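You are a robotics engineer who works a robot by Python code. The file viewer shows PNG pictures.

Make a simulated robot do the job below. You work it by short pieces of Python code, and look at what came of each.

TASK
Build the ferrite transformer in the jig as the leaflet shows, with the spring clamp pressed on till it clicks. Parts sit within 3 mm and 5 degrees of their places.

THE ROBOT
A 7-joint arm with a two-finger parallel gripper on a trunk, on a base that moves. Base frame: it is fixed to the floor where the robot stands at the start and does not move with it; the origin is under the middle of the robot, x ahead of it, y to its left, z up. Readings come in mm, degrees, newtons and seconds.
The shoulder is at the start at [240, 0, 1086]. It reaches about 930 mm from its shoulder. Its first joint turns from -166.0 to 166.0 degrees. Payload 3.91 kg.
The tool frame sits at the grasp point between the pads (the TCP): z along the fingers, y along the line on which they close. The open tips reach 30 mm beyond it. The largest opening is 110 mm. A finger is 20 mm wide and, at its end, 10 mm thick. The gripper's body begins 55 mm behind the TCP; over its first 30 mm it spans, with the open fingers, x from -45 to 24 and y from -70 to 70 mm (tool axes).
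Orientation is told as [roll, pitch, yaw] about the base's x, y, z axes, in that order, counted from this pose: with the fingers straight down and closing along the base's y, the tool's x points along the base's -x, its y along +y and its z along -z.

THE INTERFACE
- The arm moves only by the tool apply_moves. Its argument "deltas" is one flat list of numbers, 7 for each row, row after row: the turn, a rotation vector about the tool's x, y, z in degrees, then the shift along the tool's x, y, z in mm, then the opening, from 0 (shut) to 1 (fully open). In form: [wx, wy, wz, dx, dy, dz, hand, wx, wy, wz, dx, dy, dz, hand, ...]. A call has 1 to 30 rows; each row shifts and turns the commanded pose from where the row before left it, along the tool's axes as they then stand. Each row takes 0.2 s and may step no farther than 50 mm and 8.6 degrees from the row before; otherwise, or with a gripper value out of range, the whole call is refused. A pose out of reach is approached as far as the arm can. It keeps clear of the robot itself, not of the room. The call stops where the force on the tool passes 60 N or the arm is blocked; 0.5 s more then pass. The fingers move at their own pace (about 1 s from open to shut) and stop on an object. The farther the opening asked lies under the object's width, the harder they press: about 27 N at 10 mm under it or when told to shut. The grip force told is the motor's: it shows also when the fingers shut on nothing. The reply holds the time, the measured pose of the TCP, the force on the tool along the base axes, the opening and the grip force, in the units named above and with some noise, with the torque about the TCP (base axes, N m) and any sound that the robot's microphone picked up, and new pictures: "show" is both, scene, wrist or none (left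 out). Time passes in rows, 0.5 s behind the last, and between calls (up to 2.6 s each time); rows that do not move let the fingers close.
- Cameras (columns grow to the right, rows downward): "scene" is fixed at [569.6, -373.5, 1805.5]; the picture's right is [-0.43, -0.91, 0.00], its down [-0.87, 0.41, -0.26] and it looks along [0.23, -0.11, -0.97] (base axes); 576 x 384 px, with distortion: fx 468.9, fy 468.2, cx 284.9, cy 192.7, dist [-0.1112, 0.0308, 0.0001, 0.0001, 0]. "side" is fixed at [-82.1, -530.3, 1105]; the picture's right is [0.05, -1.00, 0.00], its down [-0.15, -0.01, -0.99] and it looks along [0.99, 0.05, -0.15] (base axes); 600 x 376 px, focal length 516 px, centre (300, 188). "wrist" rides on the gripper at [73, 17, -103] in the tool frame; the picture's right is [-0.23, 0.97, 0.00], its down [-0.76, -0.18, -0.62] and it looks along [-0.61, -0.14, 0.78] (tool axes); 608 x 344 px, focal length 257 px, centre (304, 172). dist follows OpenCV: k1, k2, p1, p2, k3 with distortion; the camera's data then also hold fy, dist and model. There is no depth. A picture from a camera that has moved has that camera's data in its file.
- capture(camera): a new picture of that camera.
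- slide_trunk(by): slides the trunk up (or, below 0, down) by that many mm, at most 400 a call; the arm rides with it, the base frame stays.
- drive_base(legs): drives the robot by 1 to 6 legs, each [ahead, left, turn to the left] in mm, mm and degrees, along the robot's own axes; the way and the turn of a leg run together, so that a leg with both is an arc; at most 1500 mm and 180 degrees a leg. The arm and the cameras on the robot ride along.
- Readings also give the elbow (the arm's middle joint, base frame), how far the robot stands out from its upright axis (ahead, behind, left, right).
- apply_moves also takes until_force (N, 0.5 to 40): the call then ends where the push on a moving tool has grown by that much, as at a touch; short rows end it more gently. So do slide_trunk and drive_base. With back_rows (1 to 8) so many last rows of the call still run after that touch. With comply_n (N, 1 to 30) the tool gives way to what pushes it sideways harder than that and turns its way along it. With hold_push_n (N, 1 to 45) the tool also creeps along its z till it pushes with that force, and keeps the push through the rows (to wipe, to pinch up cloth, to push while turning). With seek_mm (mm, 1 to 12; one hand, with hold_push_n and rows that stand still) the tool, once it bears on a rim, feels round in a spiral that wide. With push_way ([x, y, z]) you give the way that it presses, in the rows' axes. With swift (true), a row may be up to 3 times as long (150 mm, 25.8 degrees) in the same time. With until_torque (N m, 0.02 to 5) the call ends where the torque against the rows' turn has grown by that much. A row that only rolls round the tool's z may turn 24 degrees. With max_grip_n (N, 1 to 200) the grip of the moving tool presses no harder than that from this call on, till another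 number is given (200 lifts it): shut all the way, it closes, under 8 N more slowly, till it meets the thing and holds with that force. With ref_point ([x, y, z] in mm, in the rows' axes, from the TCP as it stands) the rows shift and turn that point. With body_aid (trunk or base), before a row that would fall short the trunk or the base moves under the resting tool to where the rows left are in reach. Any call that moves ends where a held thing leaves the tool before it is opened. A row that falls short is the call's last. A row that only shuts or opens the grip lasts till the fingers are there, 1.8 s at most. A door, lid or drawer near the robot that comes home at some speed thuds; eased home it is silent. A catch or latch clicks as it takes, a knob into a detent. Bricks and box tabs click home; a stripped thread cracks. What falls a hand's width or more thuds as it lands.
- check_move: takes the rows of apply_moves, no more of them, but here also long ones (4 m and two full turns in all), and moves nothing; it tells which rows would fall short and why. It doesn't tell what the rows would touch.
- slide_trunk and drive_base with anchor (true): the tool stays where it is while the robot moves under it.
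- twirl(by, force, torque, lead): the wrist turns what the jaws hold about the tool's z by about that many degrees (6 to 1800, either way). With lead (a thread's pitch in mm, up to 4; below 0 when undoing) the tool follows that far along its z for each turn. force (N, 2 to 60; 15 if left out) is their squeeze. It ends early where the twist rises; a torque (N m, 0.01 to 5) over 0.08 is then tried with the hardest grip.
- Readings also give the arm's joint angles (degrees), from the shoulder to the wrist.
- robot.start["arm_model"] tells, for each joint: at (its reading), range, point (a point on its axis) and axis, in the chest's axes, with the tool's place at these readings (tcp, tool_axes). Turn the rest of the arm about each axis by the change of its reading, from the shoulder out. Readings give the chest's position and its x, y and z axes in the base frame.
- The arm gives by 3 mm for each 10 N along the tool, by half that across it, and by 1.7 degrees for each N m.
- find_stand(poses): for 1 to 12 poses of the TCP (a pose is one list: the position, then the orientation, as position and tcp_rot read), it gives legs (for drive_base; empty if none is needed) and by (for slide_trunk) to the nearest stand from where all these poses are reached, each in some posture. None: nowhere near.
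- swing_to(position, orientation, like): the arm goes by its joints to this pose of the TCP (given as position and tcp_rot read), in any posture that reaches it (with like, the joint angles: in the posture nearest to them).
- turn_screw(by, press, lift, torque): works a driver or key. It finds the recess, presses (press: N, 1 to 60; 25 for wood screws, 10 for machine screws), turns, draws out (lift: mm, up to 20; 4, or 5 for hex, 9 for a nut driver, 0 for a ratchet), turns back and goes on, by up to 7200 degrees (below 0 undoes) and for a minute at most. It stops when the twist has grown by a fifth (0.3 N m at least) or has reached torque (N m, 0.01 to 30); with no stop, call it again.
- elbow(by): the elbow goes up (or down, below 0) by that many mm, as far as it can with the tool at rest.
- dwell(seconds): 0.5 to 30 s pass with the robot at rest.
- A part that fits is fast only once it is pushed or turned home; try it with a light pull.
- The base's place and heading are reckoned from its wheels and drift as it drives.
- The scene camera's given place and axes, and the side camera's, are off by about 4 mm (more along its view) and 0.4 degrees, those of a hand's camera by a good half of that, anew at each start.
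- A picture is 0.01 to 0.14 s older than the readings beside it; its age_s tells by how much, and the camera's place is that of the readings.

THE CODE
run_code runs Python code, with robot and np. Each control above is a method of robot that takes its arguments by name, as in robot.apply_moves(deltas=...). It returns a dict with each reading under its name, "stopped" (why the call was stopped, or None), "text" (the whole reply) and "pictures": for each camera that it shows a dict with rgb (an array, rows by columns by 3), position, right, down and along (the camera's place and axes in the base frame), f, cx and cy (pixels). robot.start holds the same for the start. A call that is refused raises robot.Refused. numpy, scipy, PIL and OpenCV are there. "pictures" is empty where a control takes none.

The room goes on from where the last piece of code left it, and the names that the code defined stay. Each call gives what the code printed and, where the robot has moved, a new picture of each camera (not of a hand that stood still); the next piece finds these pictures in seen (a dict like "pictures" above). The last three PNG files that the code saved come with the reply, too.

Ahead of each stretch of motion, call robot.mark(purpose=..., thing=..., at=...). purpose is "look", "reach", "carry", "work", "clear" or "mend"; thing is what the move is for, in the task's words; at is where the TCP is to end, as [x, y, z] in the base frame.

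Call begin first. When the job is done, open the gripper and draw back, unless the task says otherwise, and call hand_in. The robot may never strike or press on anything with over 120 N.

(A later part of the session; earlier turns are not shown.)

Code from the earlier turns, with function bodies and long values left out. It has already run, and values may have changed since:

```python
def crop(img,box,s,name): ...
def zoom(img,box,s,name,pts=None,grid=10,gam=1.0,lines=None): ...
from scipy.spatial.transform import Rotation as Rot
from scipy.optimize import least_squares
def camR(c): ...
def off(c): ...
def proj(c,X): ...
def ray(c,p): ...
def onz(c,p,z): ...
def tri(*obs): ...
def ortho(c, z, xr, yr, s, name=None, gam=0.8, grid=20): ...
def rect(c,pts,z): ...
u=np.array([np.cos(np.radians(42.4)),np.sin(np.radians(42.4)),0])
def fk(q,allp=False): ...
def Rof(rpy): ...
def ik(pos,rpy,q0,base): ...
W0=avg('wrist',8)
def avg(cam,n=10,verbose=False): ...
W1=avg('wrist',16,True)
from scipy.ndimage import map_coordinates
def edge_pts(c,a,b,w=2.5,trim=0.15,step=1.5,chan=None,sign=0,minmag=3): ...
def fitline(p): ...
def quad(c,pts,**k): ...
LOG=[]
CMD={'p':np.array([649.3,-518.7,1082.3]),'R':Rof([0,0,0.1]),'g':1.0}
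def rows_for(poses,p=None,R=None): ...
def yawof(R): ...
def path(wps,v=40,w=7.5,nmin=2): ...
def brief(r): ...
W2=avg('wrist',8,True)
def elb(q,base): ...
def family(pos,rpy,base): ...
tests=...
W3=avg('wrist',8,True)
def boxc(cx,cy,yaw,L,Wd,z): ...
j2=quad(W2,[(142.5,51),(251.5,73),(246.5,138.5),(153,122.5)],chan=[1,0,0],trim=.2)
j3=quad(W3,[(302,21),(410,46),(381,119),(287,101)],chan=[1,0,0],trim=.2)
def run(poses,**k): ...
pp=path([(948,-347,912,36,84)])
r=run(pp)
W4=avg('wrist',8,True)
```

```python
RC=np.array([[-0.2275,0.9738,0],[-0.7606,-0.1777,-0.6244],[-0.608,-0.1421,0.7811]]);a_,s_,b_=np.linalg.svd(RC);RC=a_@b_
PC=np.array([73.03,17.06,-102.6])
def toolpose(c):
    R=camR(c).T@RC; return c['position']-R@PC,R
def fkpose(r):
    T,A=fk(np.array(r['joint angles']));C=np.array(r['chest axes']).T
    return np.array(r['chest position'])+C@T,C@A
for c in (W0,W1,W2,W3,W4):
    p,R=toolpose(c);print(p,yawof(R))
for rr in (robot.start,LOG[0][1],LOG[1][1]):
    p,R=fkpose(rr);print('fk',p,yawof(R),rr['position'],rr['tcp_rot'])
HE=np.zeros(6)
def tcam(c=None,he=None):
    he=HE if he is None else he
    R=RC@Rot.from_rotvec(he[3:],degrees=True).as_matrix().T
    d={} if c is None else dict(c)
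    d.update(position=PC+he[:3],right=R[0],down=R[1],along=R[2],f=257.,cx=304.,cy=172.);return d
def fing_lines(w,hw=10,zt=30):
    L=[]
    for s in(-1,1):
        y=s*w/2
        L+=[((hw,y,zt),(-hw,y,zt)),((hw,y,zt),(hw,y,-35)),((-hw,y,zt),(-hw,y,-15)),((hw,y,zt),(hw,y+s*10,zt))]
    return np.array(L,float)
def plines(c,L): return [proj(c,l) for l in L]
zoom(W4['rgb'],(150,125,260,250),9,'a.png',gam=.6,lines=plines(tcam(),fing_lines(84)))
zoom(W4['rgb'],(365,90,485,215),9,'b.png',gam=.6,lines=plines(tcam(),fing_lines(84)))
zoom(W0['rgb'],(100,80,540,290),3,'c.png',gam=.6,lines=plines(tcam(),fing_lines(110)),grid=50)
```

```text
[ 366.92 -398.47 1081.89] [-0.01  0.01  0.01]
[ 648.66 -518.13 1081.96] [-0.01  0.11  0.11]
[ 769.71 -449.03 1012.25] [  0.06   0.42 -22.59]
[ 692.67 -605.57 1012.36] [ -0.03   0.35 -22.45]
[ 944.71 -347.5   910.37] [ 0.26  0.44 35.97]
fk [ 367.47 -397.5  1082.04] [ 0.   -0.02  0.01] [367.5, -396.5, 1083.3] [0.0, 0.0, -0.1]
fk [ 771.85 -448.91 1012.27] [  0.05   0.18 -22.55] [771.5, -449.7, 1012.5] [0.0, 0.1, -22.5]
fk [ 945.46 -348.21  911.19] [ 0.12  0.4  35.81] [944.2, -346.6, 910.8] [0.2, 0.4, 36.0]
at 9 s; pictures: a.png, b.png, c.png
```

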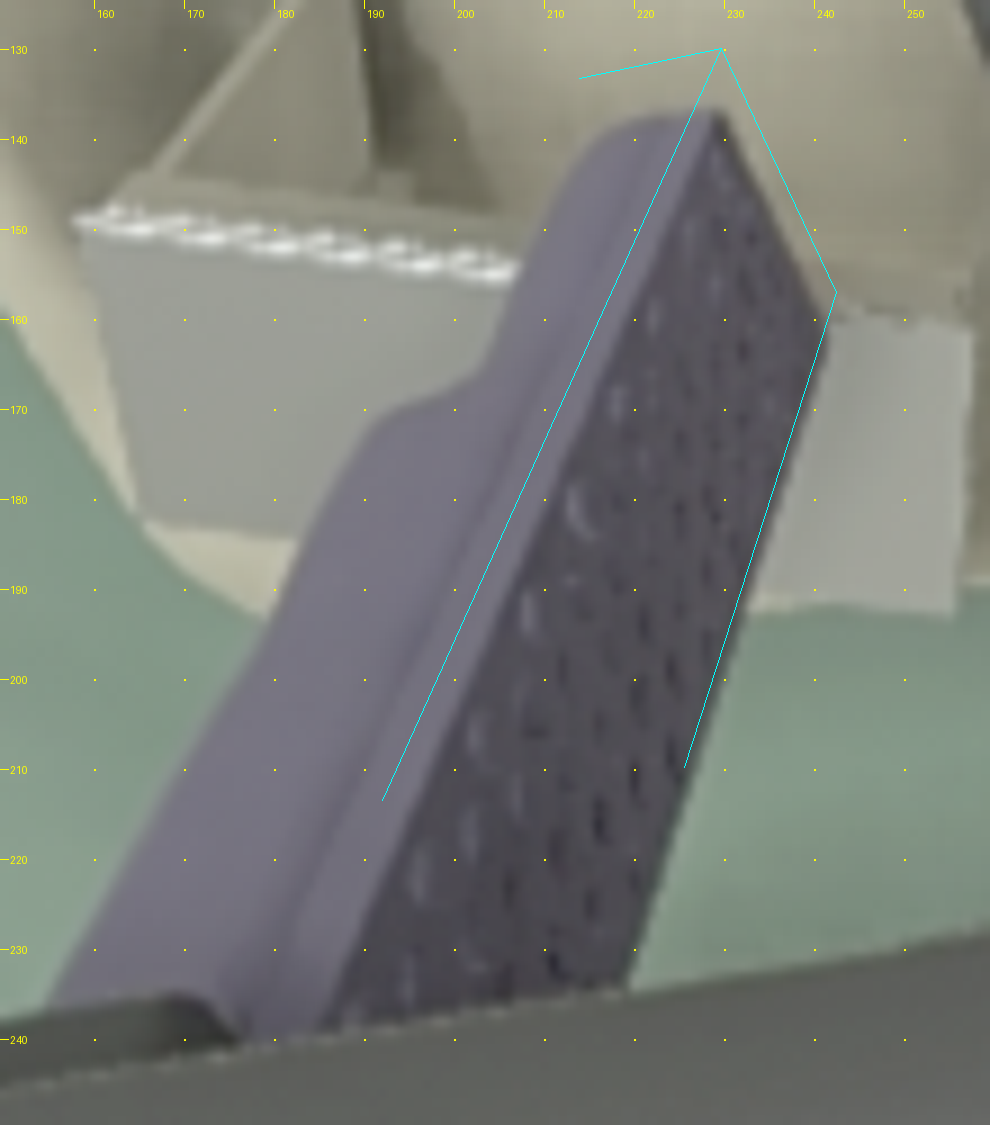

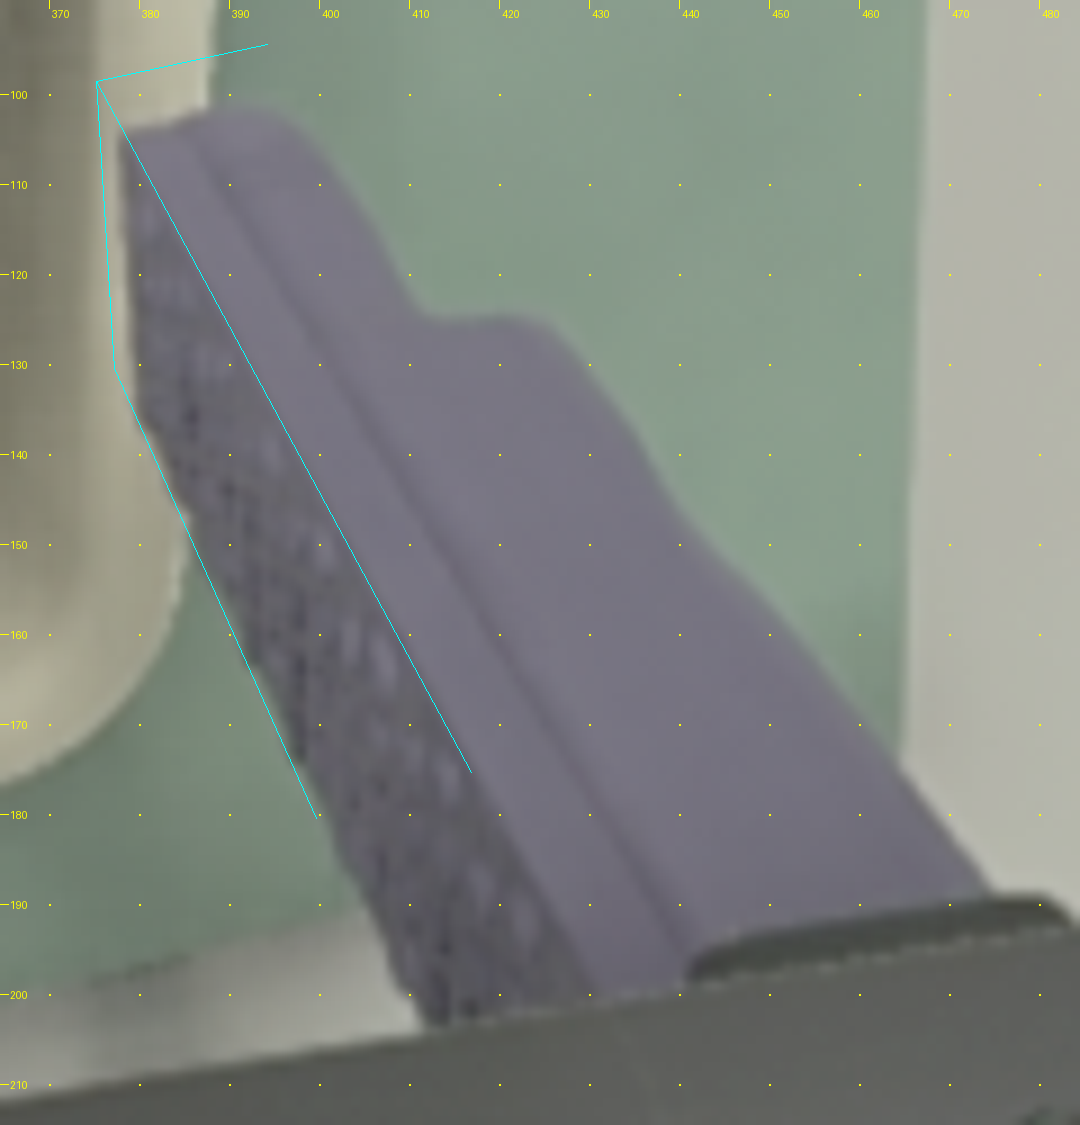

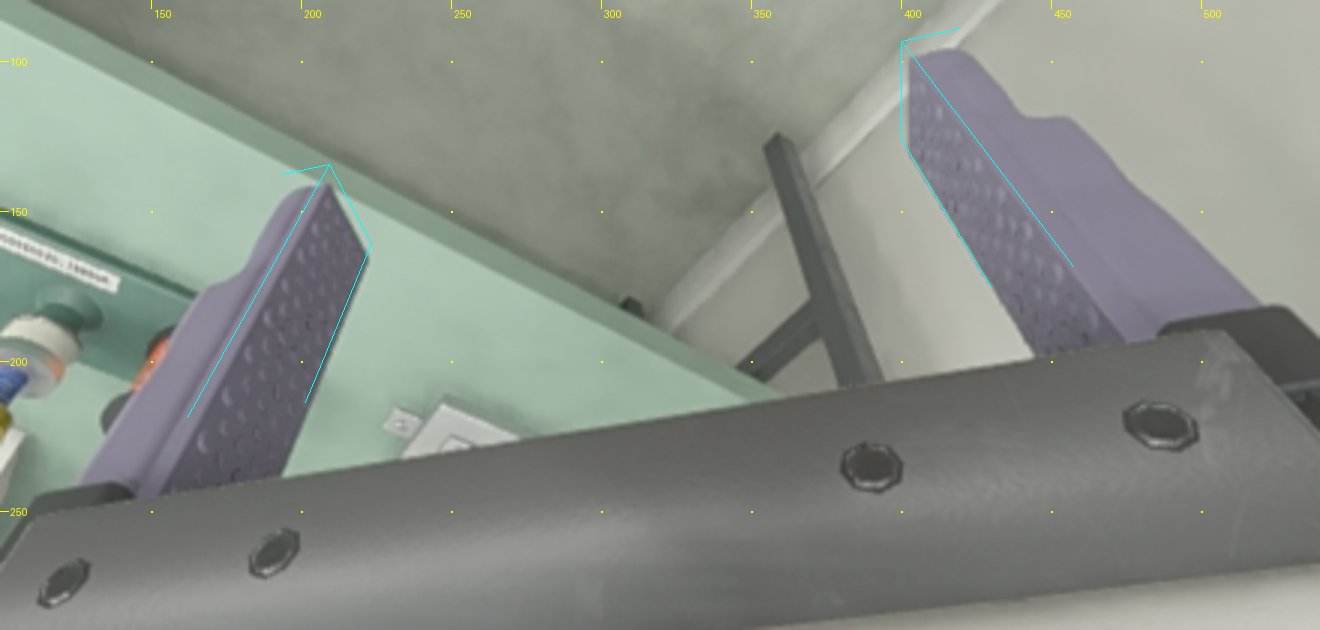

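```python
def ldist(c,l,pts):
    a,b=proj(c,l);t=(b-a)/np.linalg.norm(b-a);return (pts-a)@np.array([-t[1],t[0]])
def fl(w,hw,dy,zt=30):
    L=[]
    for s in(-1,1):
        y=s*(w/2+dy)
        L+=[((hw,y,zt),(-hw,y,zt)),((hw,y,zt),(hw,y,-35)),((-hw,y,zt),(-hw,y,-20))]
    return np.array(L,float)
x=np.array([0,0,3,0,0,0,9,0.])
FV=[(W0,110.),(W1,110.),(W2,75.),(W3,75.),(W4,84.)]
for it in range(3):
    FO=[]
    for c,w in FV:
        for i,l in enumerate(fl(w,x[6],x[7])):
            a,b=proj(tcam(None,x[:6]),l);FO.append((w,i,edge_pts(c,a,b,w=3 if it==0 else 1.5,step=2.5,trim=.1)))
    def f(x):
        t=tcam(None,x[:6]);return np.concatenate([ldist(t,fl(w,x[6],x[7])[i],p)/np.sqrt(max(len(p),1))/.25 for w,i,p in FO]+[x[:3]/2.5,x[3:6]/.25])
    s=least_squares(f,x,loss='soft_l1',f_scale=.5);x=s.x;print(x,np.sqrt(np.diag(np.linalg.inv(s.jac.T@s.jac))))
t=tcam(None,x[:6]);print([round(float(np.median(ldist(t,fl(w,x[6],x[7])[i],p))),2) for w,i,p in FO])
xf=x.copy()
```

```text
[ 2.01  0.2   1.52 -0.08  0.15  0.22  9.73  0.8 ] [0.46 0.36 0.58 0.09 0.2  0.13 0.08 0.18]
[ 2.24 -0.08  1.16 -0.16  0.15  0.13  9.79  0.93] [0.43 0.34 0.57 0.08 0.2  0.13 0.07 0.17]
[ 2.29 -0.25  0.93 -0.2   0.19  0.08  9.82  0.99] [0.43 0.33 0.57 0.08 0.2  0.12 0.07 0.17]
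[0.01, -0.11, 0.02, -0.21, 0.09, -0.23, -0.0, -0.11, 0.02, -0.13, 0.1, -0.04, -0.01, 0.2, 0.01, 0.23, -0.48, 0.15, 0.08, 0.1, 0.02, 0.23, -0.42, 0.04, -0.01, -0.2, 0.02, 0.08, -0.34, -0.02]
at 9 s; pictures: none, as the robot has not moved
```

```python
HE=xf[:6].copy()
def wcam(c,he=None,d=None):
    p,R=c['tool'] if 'tool' in c else toolpose(c)
    if d is not None: p=p+d[:3];R=Rot.from_rotvec(d[3:],degrees=True).as_matrix()@R
    t=tcam(c,he)
    t['position']=p+R@t['position']
    for k in('right','down','along'): t[k]=R@t[k]
    t['tp']=(p,R);return t
for c,w in FV: c['w']=w
def bedges(b):
    x0,x1,y0,y1,z0,z1=b;E=[]
    for y in(y0,y1):
        for z in(z0,z1): E.append(((x0,y,z),(x1,y,z)))
    for x in(x0,x1):
        for z in(z0,z1): E.append(((x,y0,z),(x,y1,z)))
        for y in(y0,y1): E.append(((x,y,z0),(x,y,z1)))
    return E
def rloop(a,b,z): 
    q=[(-a,-b,z),(a,-b,z),(a,b,z),(-a,b,z)];return [(q[i],q[(i+1)%4]) for i in range(4)]
# local frames: x along the core's length, origin at the middle of the top
def mE(d):
    L,D,H,cw,ow,bt=d;a=L/2;b=D/2;c=cw/2;i=a-ow;zb=-H+bt
    prof=[(-a,-H),(a,-H),(a,0),(i,0),(i,zb),(c,zb),(c,0),(-c,0),(-c,zb),(-i,zb),(-i,0),(-a,0)];E=[]
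    for k in range(12):
        p,q=prof[k],prof[(k+1)%12]
        E+=[((p[0],-b,p[1]),(q[0],-b,q[1])),((p[0],b,p[1]),(q[0],b,q[1])),((p[0],-b,p[1]),(p[0],b,p[1]))]
    return E,[(-a,a,-b,b,-H,zb),(-a,-i,-b,b,-H,0),(i,a,-b,b,-H,0),(-c,c,-b,b,-H,0)]
def mBox(d):
    b=(-d[0]/2,d[0]/2,-d[1]/2,d[1]/2,-d[2],0);return bedges(b),[b]
def mCoil(d):
    a,b,ha,hb=np.array(d[:4])/2;H=d[4]
    return rloop(a,b,0)+rloop(ha,hb,0)+rloop(ha,hb,-H),[(-a,-ha,-b,b,-H,0),(ha,a,-b,b,-H,0),(-a,a,-b,-hb,-H,0),(-a,a,hb,b,-H,0)]
def mJig(d):
    return rloop(d[0]/2,d[1]/2,0),[(-d[0]/2,d[0]/2,-d[1]/2,d[1]/2,-12,0)]
def mClamp(d):
    a,b=d[0]/2,d[1]/2
    return rloop(a,b,0),[(-a,a,-b,b,-5,0)]
MOD={'E':mE,'bar':mBox,'coil':mCoil,'jig':mJig,'clamp':mClamp}
DIM={'E':np.array([64,26,55,19,9.5,9.5]),'bar':np.array([64,26,9.5]),'coil':np.array([42,53,21,28,21.]),'jig':np.array([120,90.]),'clamp':np.array([68,31.])}
OBJ={'jig':('jig',np.array([739,-581,811,42.5])),'E':('E',np.array([948,-347.5,857,127.5])),'bar':('bar',np.array([940,-437,812,119.5])),
 'green':('coil',np.array([880,-469,824,114.5])),'blue':('coil',np.array([835,-409,824,16.6])),'red':('coil',np.array([899.5,-373,824,32.4])),'clamp':('clamp',np.array([1012,-398,861,104.]))}
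def oframe(q):
    R=Rot.from_euler('z',q[3],degrees=True).as_matrix()
    if len(q)>4: R=R@Rot.from_rotvec([q[4],q[5],0],degrees=True).as_matrix()
    return np.array(q[:3]),R
def oedges(kind,q,d=None):
    E,B=MOD[kind](DIM[kind] if d is None else d);p,R=oframe(q);return np.array(E,float)@R.T+p
def hidden(X,C,p,R,boxes,m):
    o=(X-p)@R;dd=(C-p)@R-o;h=np.zeros(len(X),bool);dd=np.where(np.abs(dd)<1e-9,1e-9,dd)
    for b in boxes:
        l=np.array(b[0::2])-m;hh=np.array(b[1::2])+m
        t1=(l-o)/dd;t2=(hh-o)/dd;tn=np.minimum(t1,t2).max(1);tf=np.maximum(t1,t2).min(1)
        h|=(tn<tf)&(tf>0)&(tn<1)
    return h
def vis(c,X,name,objs):
    h=np.zeros(len(X),bool)
    for k in objs:
        kind,q=OBJ[k];h|=hidden(X,c['position'],*oframe(q),MOD[kind](DIM[kind])[1],-.05 if k==name else -.02)
    if 'tp' in c:
        w=c['w']/2
        h|=hidden(X,c['position'],*c['tp'],[(-11.5,11.5,w+.3,w+12,-60,31.5),(-11.5,11.5,-w-12,-w-.3,-60,31.5),(-12,12,w+.3,w+17,-60,3),(-12,12,-w-17,-w-.3,-60,3),(-45,22,-72,72,-90,-52)],0)
    p=proj(c,X);H_,W_=c['rgb'].shape[:2]
    return ~h&(p[:,0]>4)&(p[:,0]<W_-5)&(p[:,1]>4)&(p[:,1]<H_-5)&((X-c['position'])@c['along']>10)
def vsegs(c,name,objs):
    kind,q=OBJ[name];out=[]
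    for i,l in enumerate(oedges(kind,q)):
        t=np.linspace(0,1,41);X=l[0]+t[:,None]*(l[1]-l[0]);v=np.r_[False,vis(c,X,name,objs),False].astype(int)
        for s0,s1 in zip(np.where(np.diff(v)==1)[0],np.where(np.diff(v)==-1)[0]-1):
            a,b=proj(c,X[[s0,s1]])
            if np.linalg.norm(a-b)>6: out.append((i,a,b))
    return out
def overlay(c,objs,box,s,name,gam=.6,extra=[]):
    L=[(a,b) for k in objs for i,a,b in vsegs(c,k,objs)]+[proj(c,l) for l in extra]
    zoom(c['rgb'],box,s,name,gam=gam,lines=L,grid=20)
ALL=list(OBJ)
overlay(wcam(W4),ALL,(120,0,420,200),4.5,'a.png')
overlay(wcam(W2),ALL,(120,20,520,200),3.5,'b.png')
overlay(wcam(W3),ALL,(260,0,608,200),4,'c.png')
```

```text
at 9 s; pictures: a.png, b.png, c.png
```

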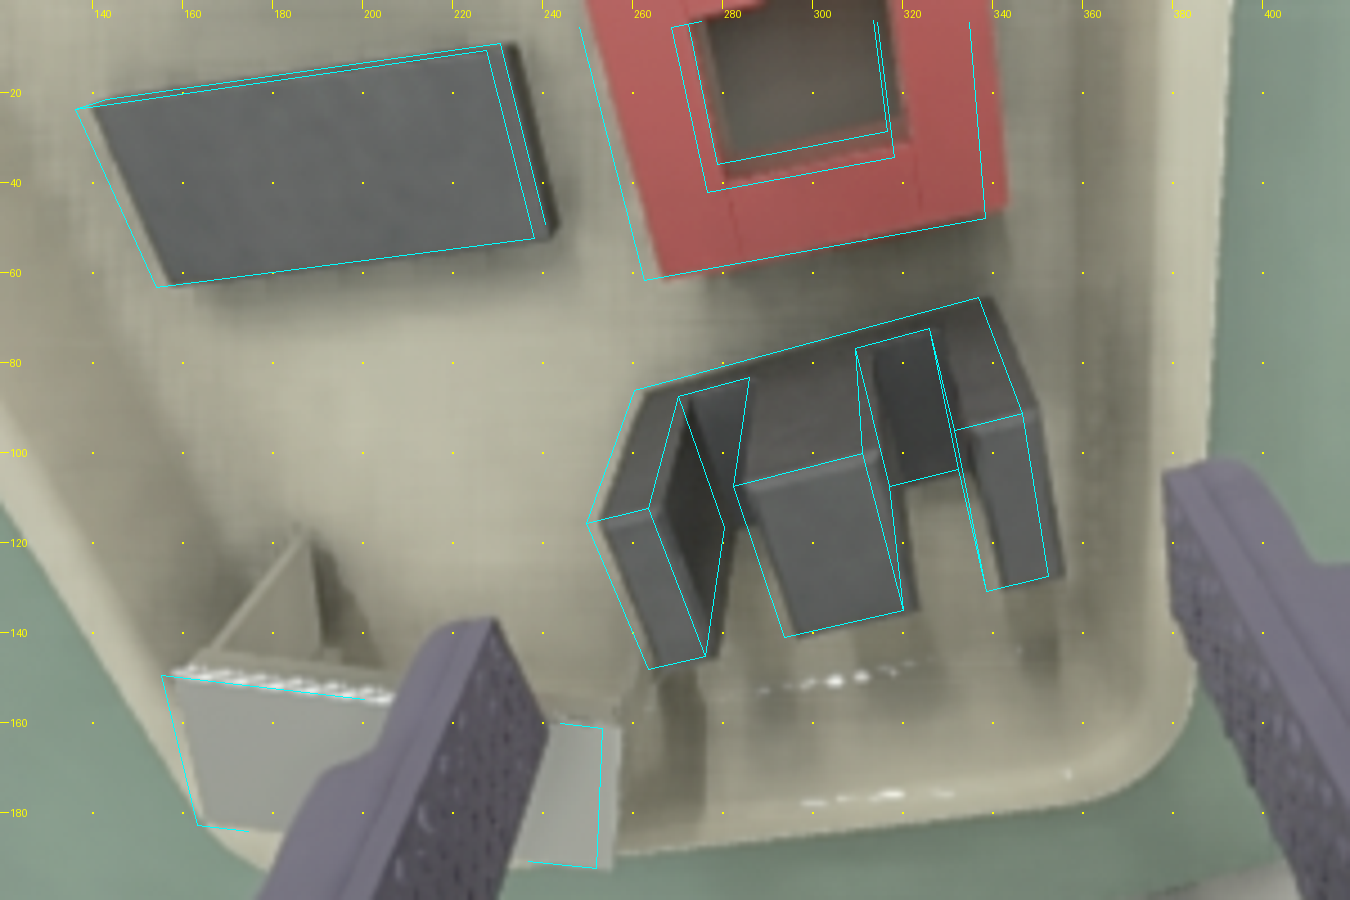

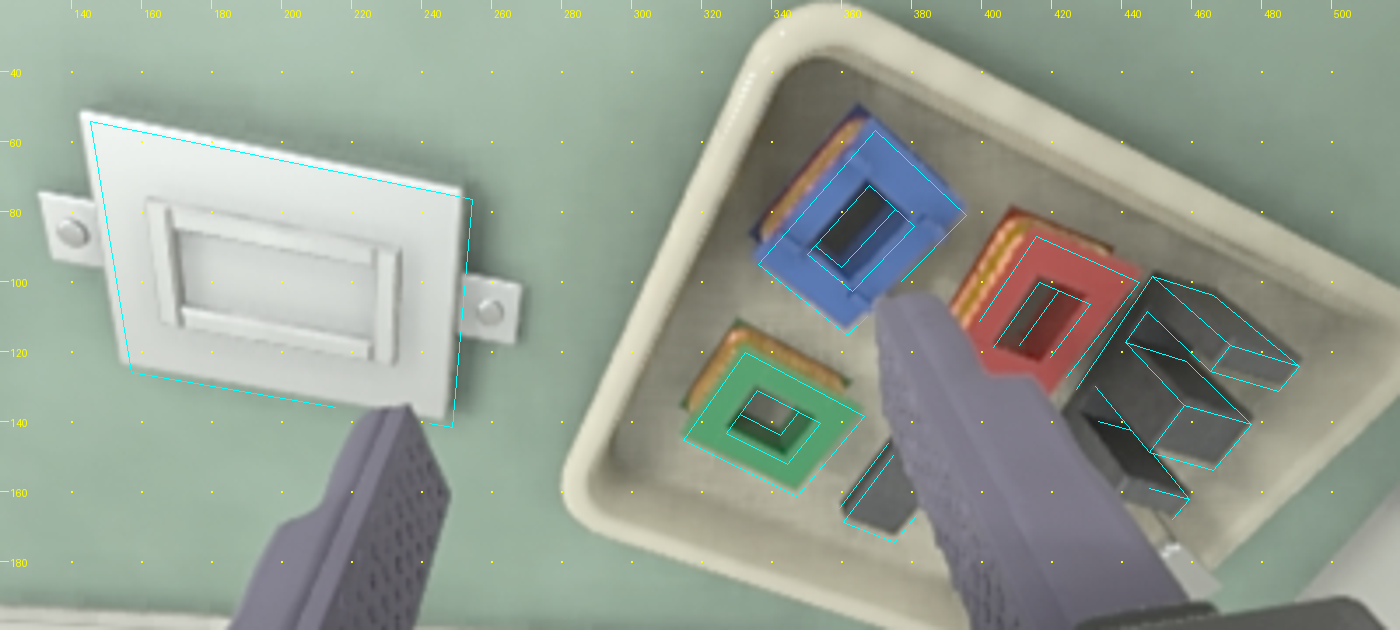

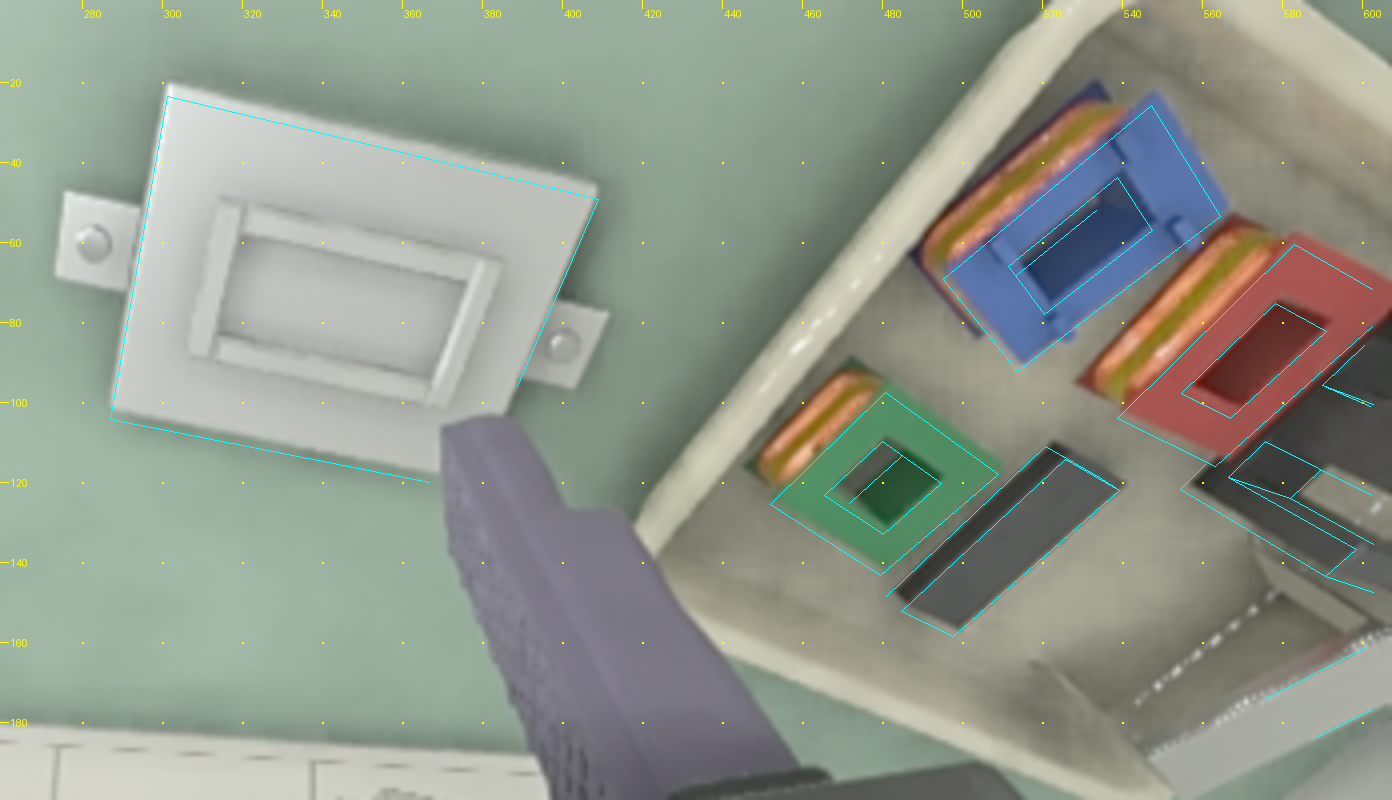

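```python
from scipy.ndimage import spline_filter
import time
def epts(c,a,b,w=2.,step=1.5,minmag=4,trim=2.):
    if 'spl' not in c: c['spl']=[spline_filter(255*(c['rgbf'][...,k]/255)**1.0,order=3) for k in range(3)]
    L=np.linalg.norm(b-a);t=(b-a)/L;nn=np.array([-t[1],t[0]]);l=np.arange(trim,L-trim+.01,step)
    if len(l)==0: return np.zeros((0,2))
    s=np.arange(-w-.5,w+.51,.1)
    Q=a+(l[:,None,None]+np.array([-.7,0,.7])[None,:,None])[...,None]*t+s[None,None,:,None]*nn
    pr=np.stack([map_coordinates(S_,[Q[...,1],Q[...,0]],order=3,prefilter=False,mode='nearest') for S_ in c['spl']],-1).mean(1)
    m=np.linalg.norm(pr[:,10:]-pr[:,:-10],axis=2);ss=s[5:-5];i=m.argmax(1)
    ok=(i>0)&(i<m.shape[1]-1)&(m.max(1)>minmag)
    return (a+l[:,None]*t+ss[i][:,None]*nn)[ok]
def prep(c):
    if 'spl' not in c: c['spl']=[spline_filter(c['rgbf'][...,k],order=3) for k in range(3)]
    c.setdefault('d',np.zeros(6));return c
def cam_of(c,he=None,d=None):
    d=c.get('d',np.zeros(6)) if d is None else d
    if 'w' in c: return wcam(c,he,d)
    t=dict(c);R=Rot.from_rotvec(d[3:],degrees=True).as_matrix();t['position']=c['position']+d[:3]
    for k in('right','down','along'): t[k]=R@c[k]
    return t
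def measure(c,objs,occ,w,minmag=10):
    t=cam_of(prep(c));M={}
    for k in objs:
        I=[];Pp=[]
        for i,a,b in vsegs(t,k,occ):
            p=epts(t,a,b,w=w,minmag=minmag)
            if len(p)>=2: I+=[i]*len(p);Pp.append(p)
        if I: M[k]=(np.array(I),np.vstack(Pp))
    return M
def eres(t,E,I,Pp):
    ab=proj(t,E.reshape(-1,3)).reshape(-1,2,2);d=ab[:,1]-ab[:,0];d/=np.linalg.norm(d,axis=1)[:,None]
    e=Pp-ab[I,0];return e[:,1]*d[I,0]-e[:,0]*d[I,1]
FP=xf[6:8].copy()
def bundle(views,fobj,fdim=[],fhe=False,fview=True,ws=(4,2.5,1.5,1.2),show=True):
    """views: (cam, objs seen, occluders, (sig_mm,sig_deg))"""
    global HE,FP
    for w in ws:
        Ms=[measure(c,o,oc,w) for c,o,oc,sg in views]
        parts=[OBJ[k][1] for k in fobj]+[DIM[k] for k in fdim]+([np.r_[HE,FP]] if fhe else [])+([v[0]['d'] for v in views] if fview else [])
        cuts=np.cumsum([len(p) for p in parts])[:-1];x0=np.concatenate(parts).astype(float)
        def unpack(x):
            ps=np.split(x,cuts);O={k:v[1] for k,v in OBJ.items()};D=dict(DIM)
            for k in fobj:O[k]=ps.pop(0)
            for k in fdim:D[k]=ps.pop(0)
            h=ps.pop(0) if fhe else np.r_[HE,FP]
            return O,D,h,(ps if fview else [v[0]['d'] for v in views])
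        def f(x,raw=False):
            O,D,h,ds=unpack(x);res=[];pri=[(x-x0)/20];EE={}
            for (c,o,oc,sg),M,d in zip(views,Ms,ds):
                t=cam_of(c,h[:6],d)
                for k,(I,Pp) in M.items():
                    if k not in EE: EE[k]=oedges(OBJ[k][0],O[k],D[OBJ[k][0]])
                    res.append(eres(t,EE[k],I,Pp))
                pri+=[d[:3]/sg[0],d[3:]/sg[1]]
            e=np.concatenate(res)
            if raw: return e
            e=np.sign(e)*np.sqrt(np.log1p((e/.4)**2))*.4/1.0
            if fhe:
                t=tcam(None,h[:6]);pri+=[h[:3]/2.5,h[3:6]/.25]
                for w_,i,p in FO[12:]+FO[:6]:
                    q=ldist(t,fl(w_,h[6],h[7])[i],p);pri.append(np.clip(q,-.7,.7)/np.sqrt(max(len(p),1))/.4)
            return np.concatenate([e]+pri)
        s=least_squares(f,x0,max_nfev=8);O,D,h,ds=unpack(s.x)
        for k in fobj:OBJ[k]=(OBJ[k][0],O[k])
        DIM.update(D);HE=h[:6];FP=h[6:]
        for v,d in zip(views,ds):v[0]['d']=d
    if show:
        e=f(s.x,True);print('n',len(e),'med',np.median(np.abs(e)).round(2))
        sd=np.split(np.sqrt(np.diag(np.linalg.inv(s.jac.T@s.jac))),cuts)
        for k in fobj:print(k,OBJ[k][1],'+-',sd.pop(0))
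        for k in fdim:print('dim',k,DIM[k],'+-',sd.pop(0))
        if fhe:print('HE',HE,FP,'+-',sd.pop(0))
        if fview:print('views',*[v[0]['d'] for v in views],sep='\n  ')
for k in OBJ: OBJ[k][1][:2]+=[-2,1.5]
T0=time.time()
V=[(W1,['jig','green','blue','red','bar'],ALL,(np.array([2,2,.5]),.15)),(W2,['jig','green','blue','red','E'],ALL,(np.array([2,2,.5]),.15)),(W3,['jig','green','blue','red','bar'],ALL,(.6,.12)),(W4,['E','bar','red','clamp'],ALL,(.6,.12))]
bundle(V,ALL,ws=(3,2),show=False);print(time.time()-T0)
bundle(V,ALL,list(DIM),True,ws=(1.5,1.2));print(time.time()-T0)
overlay(cam_of(W4),ALL,(120,0,420,200),4.5,'a.png')
overlay(cam_of(W2),ALL,(120,20,520,200),3.5,'b.png')
```

```text
1.827742576599121
n 3007 med 0.12
jig [ 735.48 -579.45  812.92   42.47] +- [0.77 0.65 1.51 0.16]
E [ 947.06 -345.62  856.38  127.72] +- [0.98 0.65 1.41 0.22]
bar [ 939.02 -435.08  810.92  119.05] +- [0.96 0.56 1.42 0.24]
green [ 878.34 -467.67  823.61  114.83] +- [0.93 0.51 1.46 0.51]
blue [ 833.06 -407.92  823.86   16.79] +- [0.78 0.53 1.43 0.38]
red [ 897.2  -371.48  824.17   34.17] +- [0.82 0.57 1.39 0.3 ]
clamp [1007.3  -395.7   864.3   103.08] +- [12.45  1.8  13.91  0.44]
dim E [64.92 26.98 53.84 20.05  9.96  8.58] +- [0.41 0.23 0.47 0.21 0.13 0.54]
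dim bar [64.78 27.2   8.05] +- [0.34 0.17 0.35]
dim coil [43.79 53.84 20.23 27.49 21.38] +- [0.21 0.23 0.19 0.19 0.4 ]
dim jig [119.01  88.97] +- [0.45 0.37]
dim clamp [67.76 31.37] +- [6.37 2.98]
HE [ 2.19 -0.14  1.08 -0.16  0.18  0.1 ] [9.81 0.94] +- [0.48 0.31 0.82 0.08 0.12 0.12 0.11 0.26]
views
  [ 1.21  1.2  -0.07 -0.01 -0.02  0.04]
  [ 0.85  0.81  0.13 -0.04 -0.01  0.06]
  [-0.09 -0.1   0.18 -0.01  0.01 -0.02]
  [-0.1  -0.08 -0.26 -0.03  0.04 -0.04]
5.46110987663269
at 9 s; pictures: a.png, b.png
```

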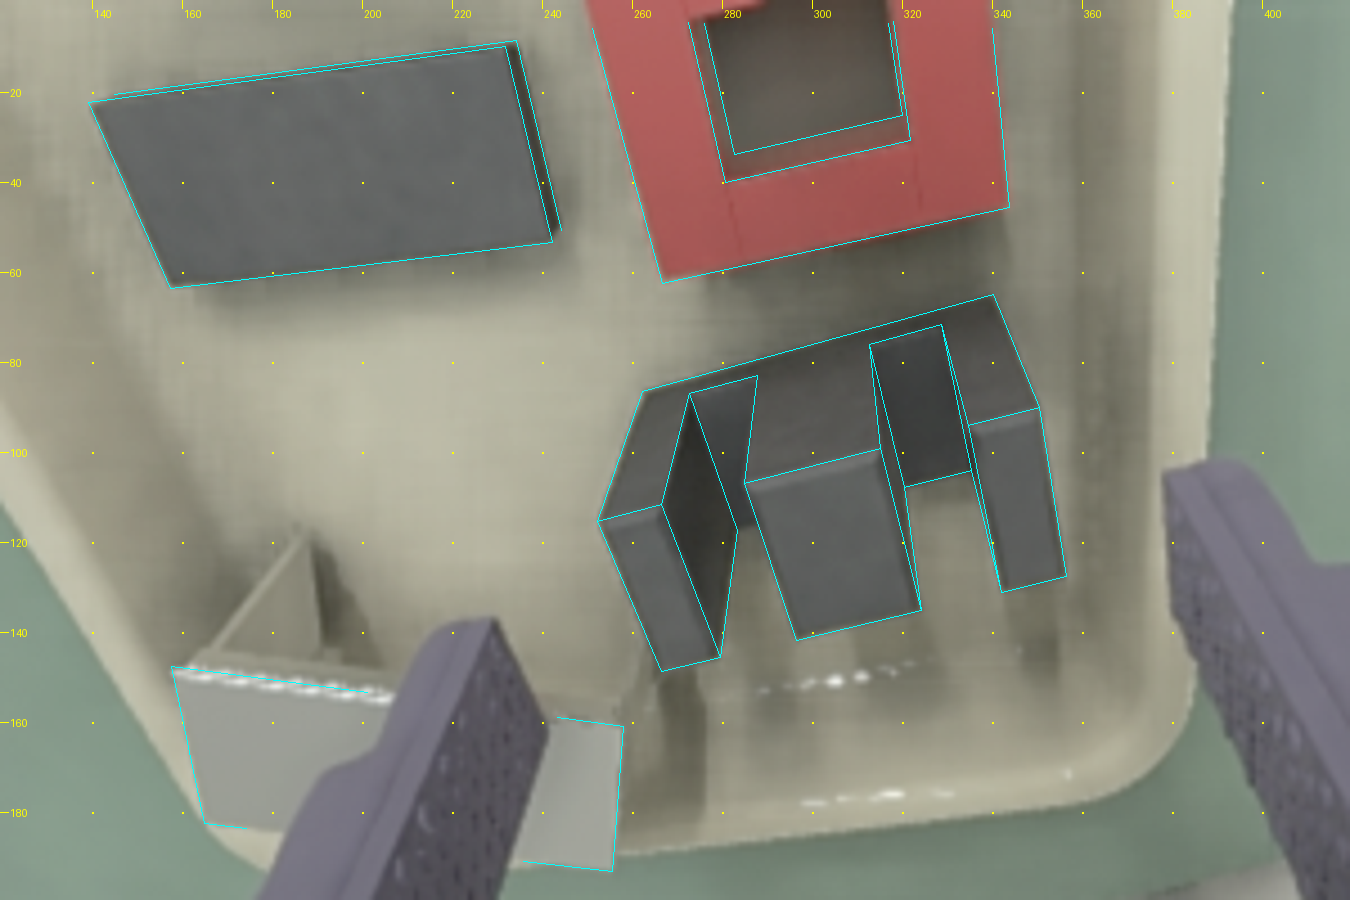

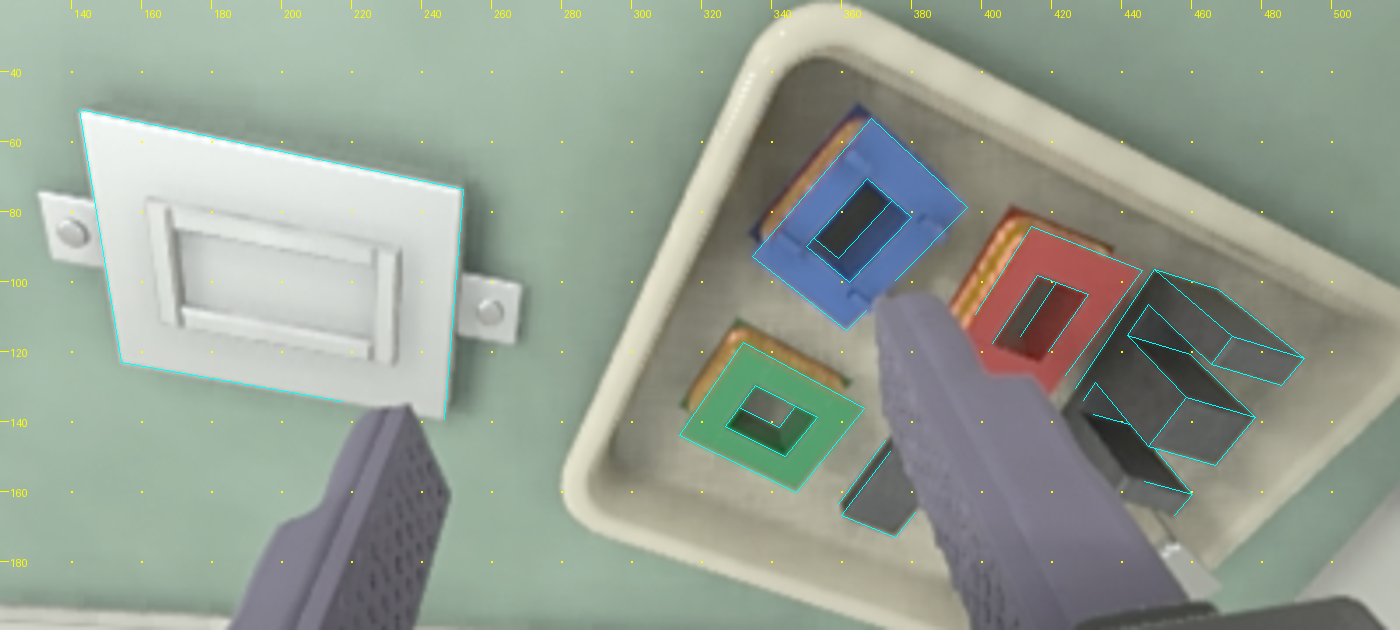

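```python
def look(w,n=6):
    c=avg('wrist',n);c['w']=w;prep(c);p,R=toolpose(c);print('tool by cam',p,yawof(R));return c
W5=look(84.)
bundle([(W5,['E','bar','red','clamp'],ALL,(3,.3))],[],ws=(4,2,1.2))
for c in (W4,W5):
    p,R=cam_of(c)['tp'];print(p,yawof(R))
print(np.abs(W5['rgbf']-W4['rgbf']).mean())
```

```text
tool by cam [ 944.71 -347.5   910.37] [ 0.26  0.44 35.97]
n 973 med 0.19
views
  [-0.05 -0.02 -0.34 -0.07  0.06 -0.06]
[ 944.62 -347.58  910.11] [ 0.26  0.49 35.93]
[ 944.67 -347.52  910.03] [ 0.24  0.53 35.91]
0.7729461640869373
at 9 s; pictures: none, as the robot has not moved
```

```python
CMD['p']=np.array([944.65,-347.55,910.3]);CMD['R']=Rof([0.2,0.42,35.93])
robot.mark(purpose='reach',thing='E core',at=[947,-345.6,869])
pp=path([(947,-345.6,893,37.7,77),(947,-345.6,869,37.7,77)],v=12)
r=run(pp)
W6=look(77.)
overlay(cam_of(W6),ALL,(160,40,460,240),4.5,'a.png')
```

```text
time_s: 10.3
position: [949.2, -346.3, 869.3]
tcp_rot: [0.1, -0.3, 37.6]
wrist_force: [-0.5, 0.0, 0.5]
torque: [0.0, -0.01, 0.01]
gripper_width: 77.3
finger_force: 0.0
joint angles: [-43.2, 91.7, 92.9, 101.7, 89.2, 86.9, 84.0]
joints allow a turn about the tool's z of: [80.0, -250.0]
trunk travel left (down, up): [-600.0, 82.0]
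chest position: [343.5, -279.9, 1085.9]
stops so far: 1
cmd [ 947.  -345.6  869. ] [ 0.   0.  37.7] elbow u 497 z 1091.2 stopped None
tool by cam [ 949.99 -346.77  869.39] [ 0.15 -0.34 37.6 ]
at 10 s; pictures: scene, wrist, side, a.png
```

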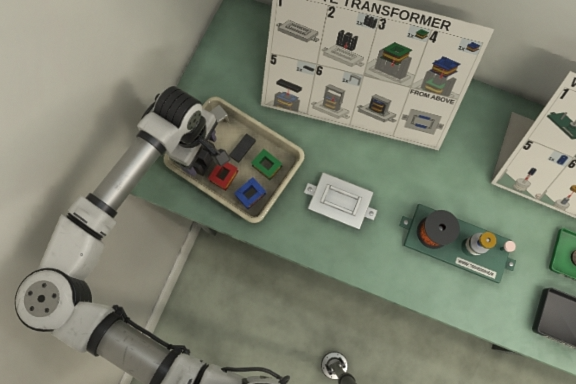

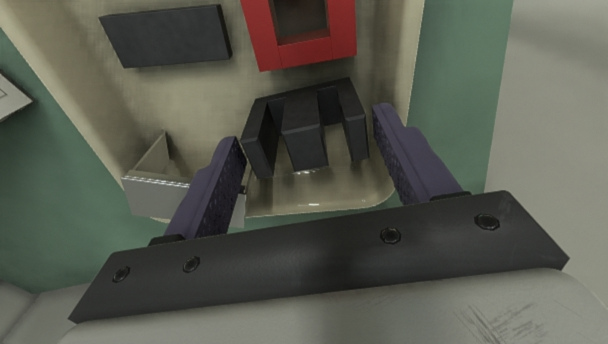

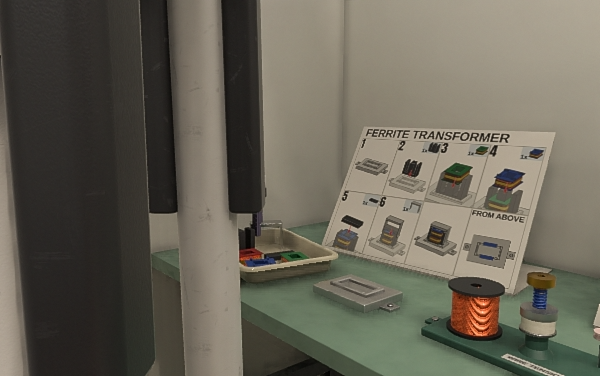

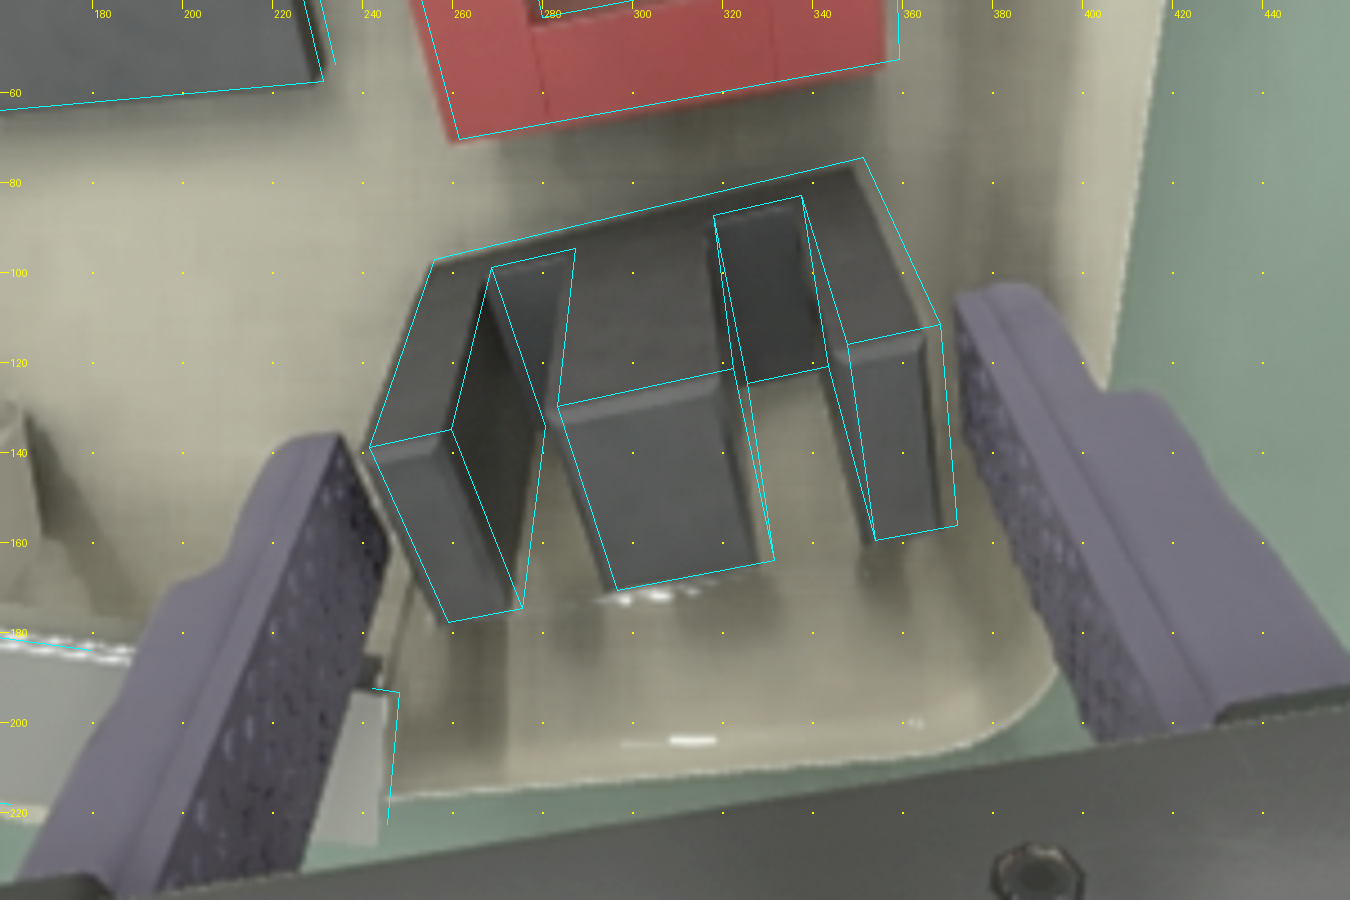

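```python
def rel(c,k):
    p,R=cam_of(c)['tp'];q,Q=oframe(OBJ[k][1]);return R.T@(q-p),R.T@Q
def showtp(c):
    p,R=cam_of(c)['tp'];print('tool by vision',p,yawof(R));return p,R
v6=(W6,['E','bar','red','clamp'],ALL,(.6,.12))
bundle([v6],[],ws=(4,2,1.2),show=False)
V.append(v6)
bundle(V,ALL,list(DIM),True,ws=(1.5,1.2))
showtp(W4);showtp(W6);print(rel(W6,'E')[0])
p,R=fkpose(r);print('fk',p,yawof(R))
```

```text
n 4122 med 0.11
jig [ 735.74 -579.73  812.55   42.39] +- [0.72 0.61 1.43 0.15]
E [ 948.02 -345.93  855.79  127.63] +- [0.78 0.5  1.23 0.17]
bar [ 939.77 -435.5   810.52  118.95] +- [0.78 0.44 1.25 0.17]
green [ 878.95 -468.05  823.14  114.73] +- [0.83 0.42 1.36 0.49]
blue [ 833.71 -408.16  823.36   16.74] +- [0.68 0.44 1.32 0.38]
red [ 897.97 -371.74  823.68   34.  ] +- [0.65 0.43 1.22 0.21]
clamp [1011.25 -396.37  861.32  103.32] +- [1.51 0.5  1.58 0.39]
dim E [65.07 27.03 53.89 20.1  10.    8.71] +- [0.35 0.18 0.38 0.15 0.09 0.33]
dim bar [64.78 27.1   8.44] +- [0.28 0.13 0.31]
dim coil [43.72 53.93 20.39 27.71 21.61] +- [0.19 0.21 0.17 0.15 0.38]
dim jig [119.12  89.06] +- [0.42 0.34]
dim clamp [69.02 30.64] +- [0.7  0.37]
HE [ 2.1   0.03  1.19 -0.12  0.18  0.17] [9.79 0.91] +- [0.46 0.29 0.81 0.07 0.11 0.11 0.11 0.26]
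views
  [ 1.29  1.24 -0.04 -0.   -0.03  0.03]
  [ 1.24  0.75  0.11 -0.03 -0.02  0.05]
  [-0.04 -0.18  0.24 -0.01  0.   -0.03]
  [ 0.58 -0.51 -0.38 -0.    0.02 -0.07]
  [-0.77  0.51  0.05 -0.06  0.03  0.03]
tool by vision [ 945.3  -348.01  909.98] [ 0.27  0.45 35.9 ]
tool by vision [ 949.21 -346.26  869.44] [ 0.12 -0.29 37.63]
[ 0.81  0.96 13.65]
fk [ 948.98 -345.8   870.51] [ 0.05 -0.29 37.6 ]
at 10 s; pictures: none, as the robot has not moved
```

```python
CMD['p']=CMD['p']+[1.4,-.5,.1];CMD['R']=Rof([0.1,-0.13,37.65])
def grip(w,**k): return run([(CMD['p'],CMD['R'],w/110)],**k)
robot.mark(purpose='reach',thing='E core',at=[948,-346,869])
r=grip(52)
if 60<r['gripper_width']<67:
    robot.mark(purpose='carry',thing='E core',at=[735.5,-579.2,890])
    x,y=CMD['p'][:2]
    pp=path([(x,y,885,37.65,52),(x,y,920,37.65,52),(900,-398,945,58,52),(745,-569,920,128,52),(735.3,-579.2,903,132.4,52),(735.3,-579.2,890,132.4,52)],v=25)
    print(len(pp),robot.check_move(deltas=rows_for(pp))['text'])
    r=run(pp)
    W7=look(r['gripper_width']);D7=avg('side',6)
    zoom(W7['rgb'],(140,0,460,220),4.2,'a.png',grid=20,gam=.7)
    zoom(D7['rgb'],(300,215,420,325),8,'b.png',gam=.8)
```

```text
time_s: 11.0
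position: [949.1, -346.3, 869.2]
tcp_rot: [0.1, -0.3, 37.6]
wrist_force: [-0.3, -0.3, -1.0]
mean force: [-0.25, 0.02, 0.24]
torque: [-0.03, 0.01, 0.0]
gripper_width: 64.8
finger_force: 27.3
joint angles: [-43.2, 91.7, 92.9, 101.7, 89.3, 86.8, 84.0]
joints allow a turn about the tool's z of: [80.0, -250.0]
trunk travel left (down, up): [-600.0, 82.0]
chest position: [343.5, -279.9, 1085.9]
stops so far: 1
cmd [ 948.4 -346.1  869.1] [ 0.1  -0.13 37.65] elbow u 497 z 1091.2 stopped None
18 every row is in reach
time_s: 15.4
position: [736.5, -578.5, 888.7]
tcp_rot: [-0.2, 0.2, 132.4]
wrist_force: [-0.7, 0.0, -3.1]
torque: [0.0, -0.01, 0.01]
gripper_width: 64.8
finger_force: 26.6
joint angles: [-14.1, 102.5, 95.7, 120.6, 82.3, 78.9, -57.6]
joints allow a turn about the tool's z of: [230.0, -120.0]
trunk travel left (down, up): [-600.0, 82.0]
chest position: [343.6, -280.0, 1085.9]
stops so far: 1
cmd [ 735.3 -579.2  890. ] [  0.    0.  132.4] elbow u 432 z 1158.6 stopped None
tool by cam [ 735.91 -579.21  890.21] [ -0.23   0.28 132.48]
at 15 s; pictures: scene, wrist, side, a.png, b.png
```

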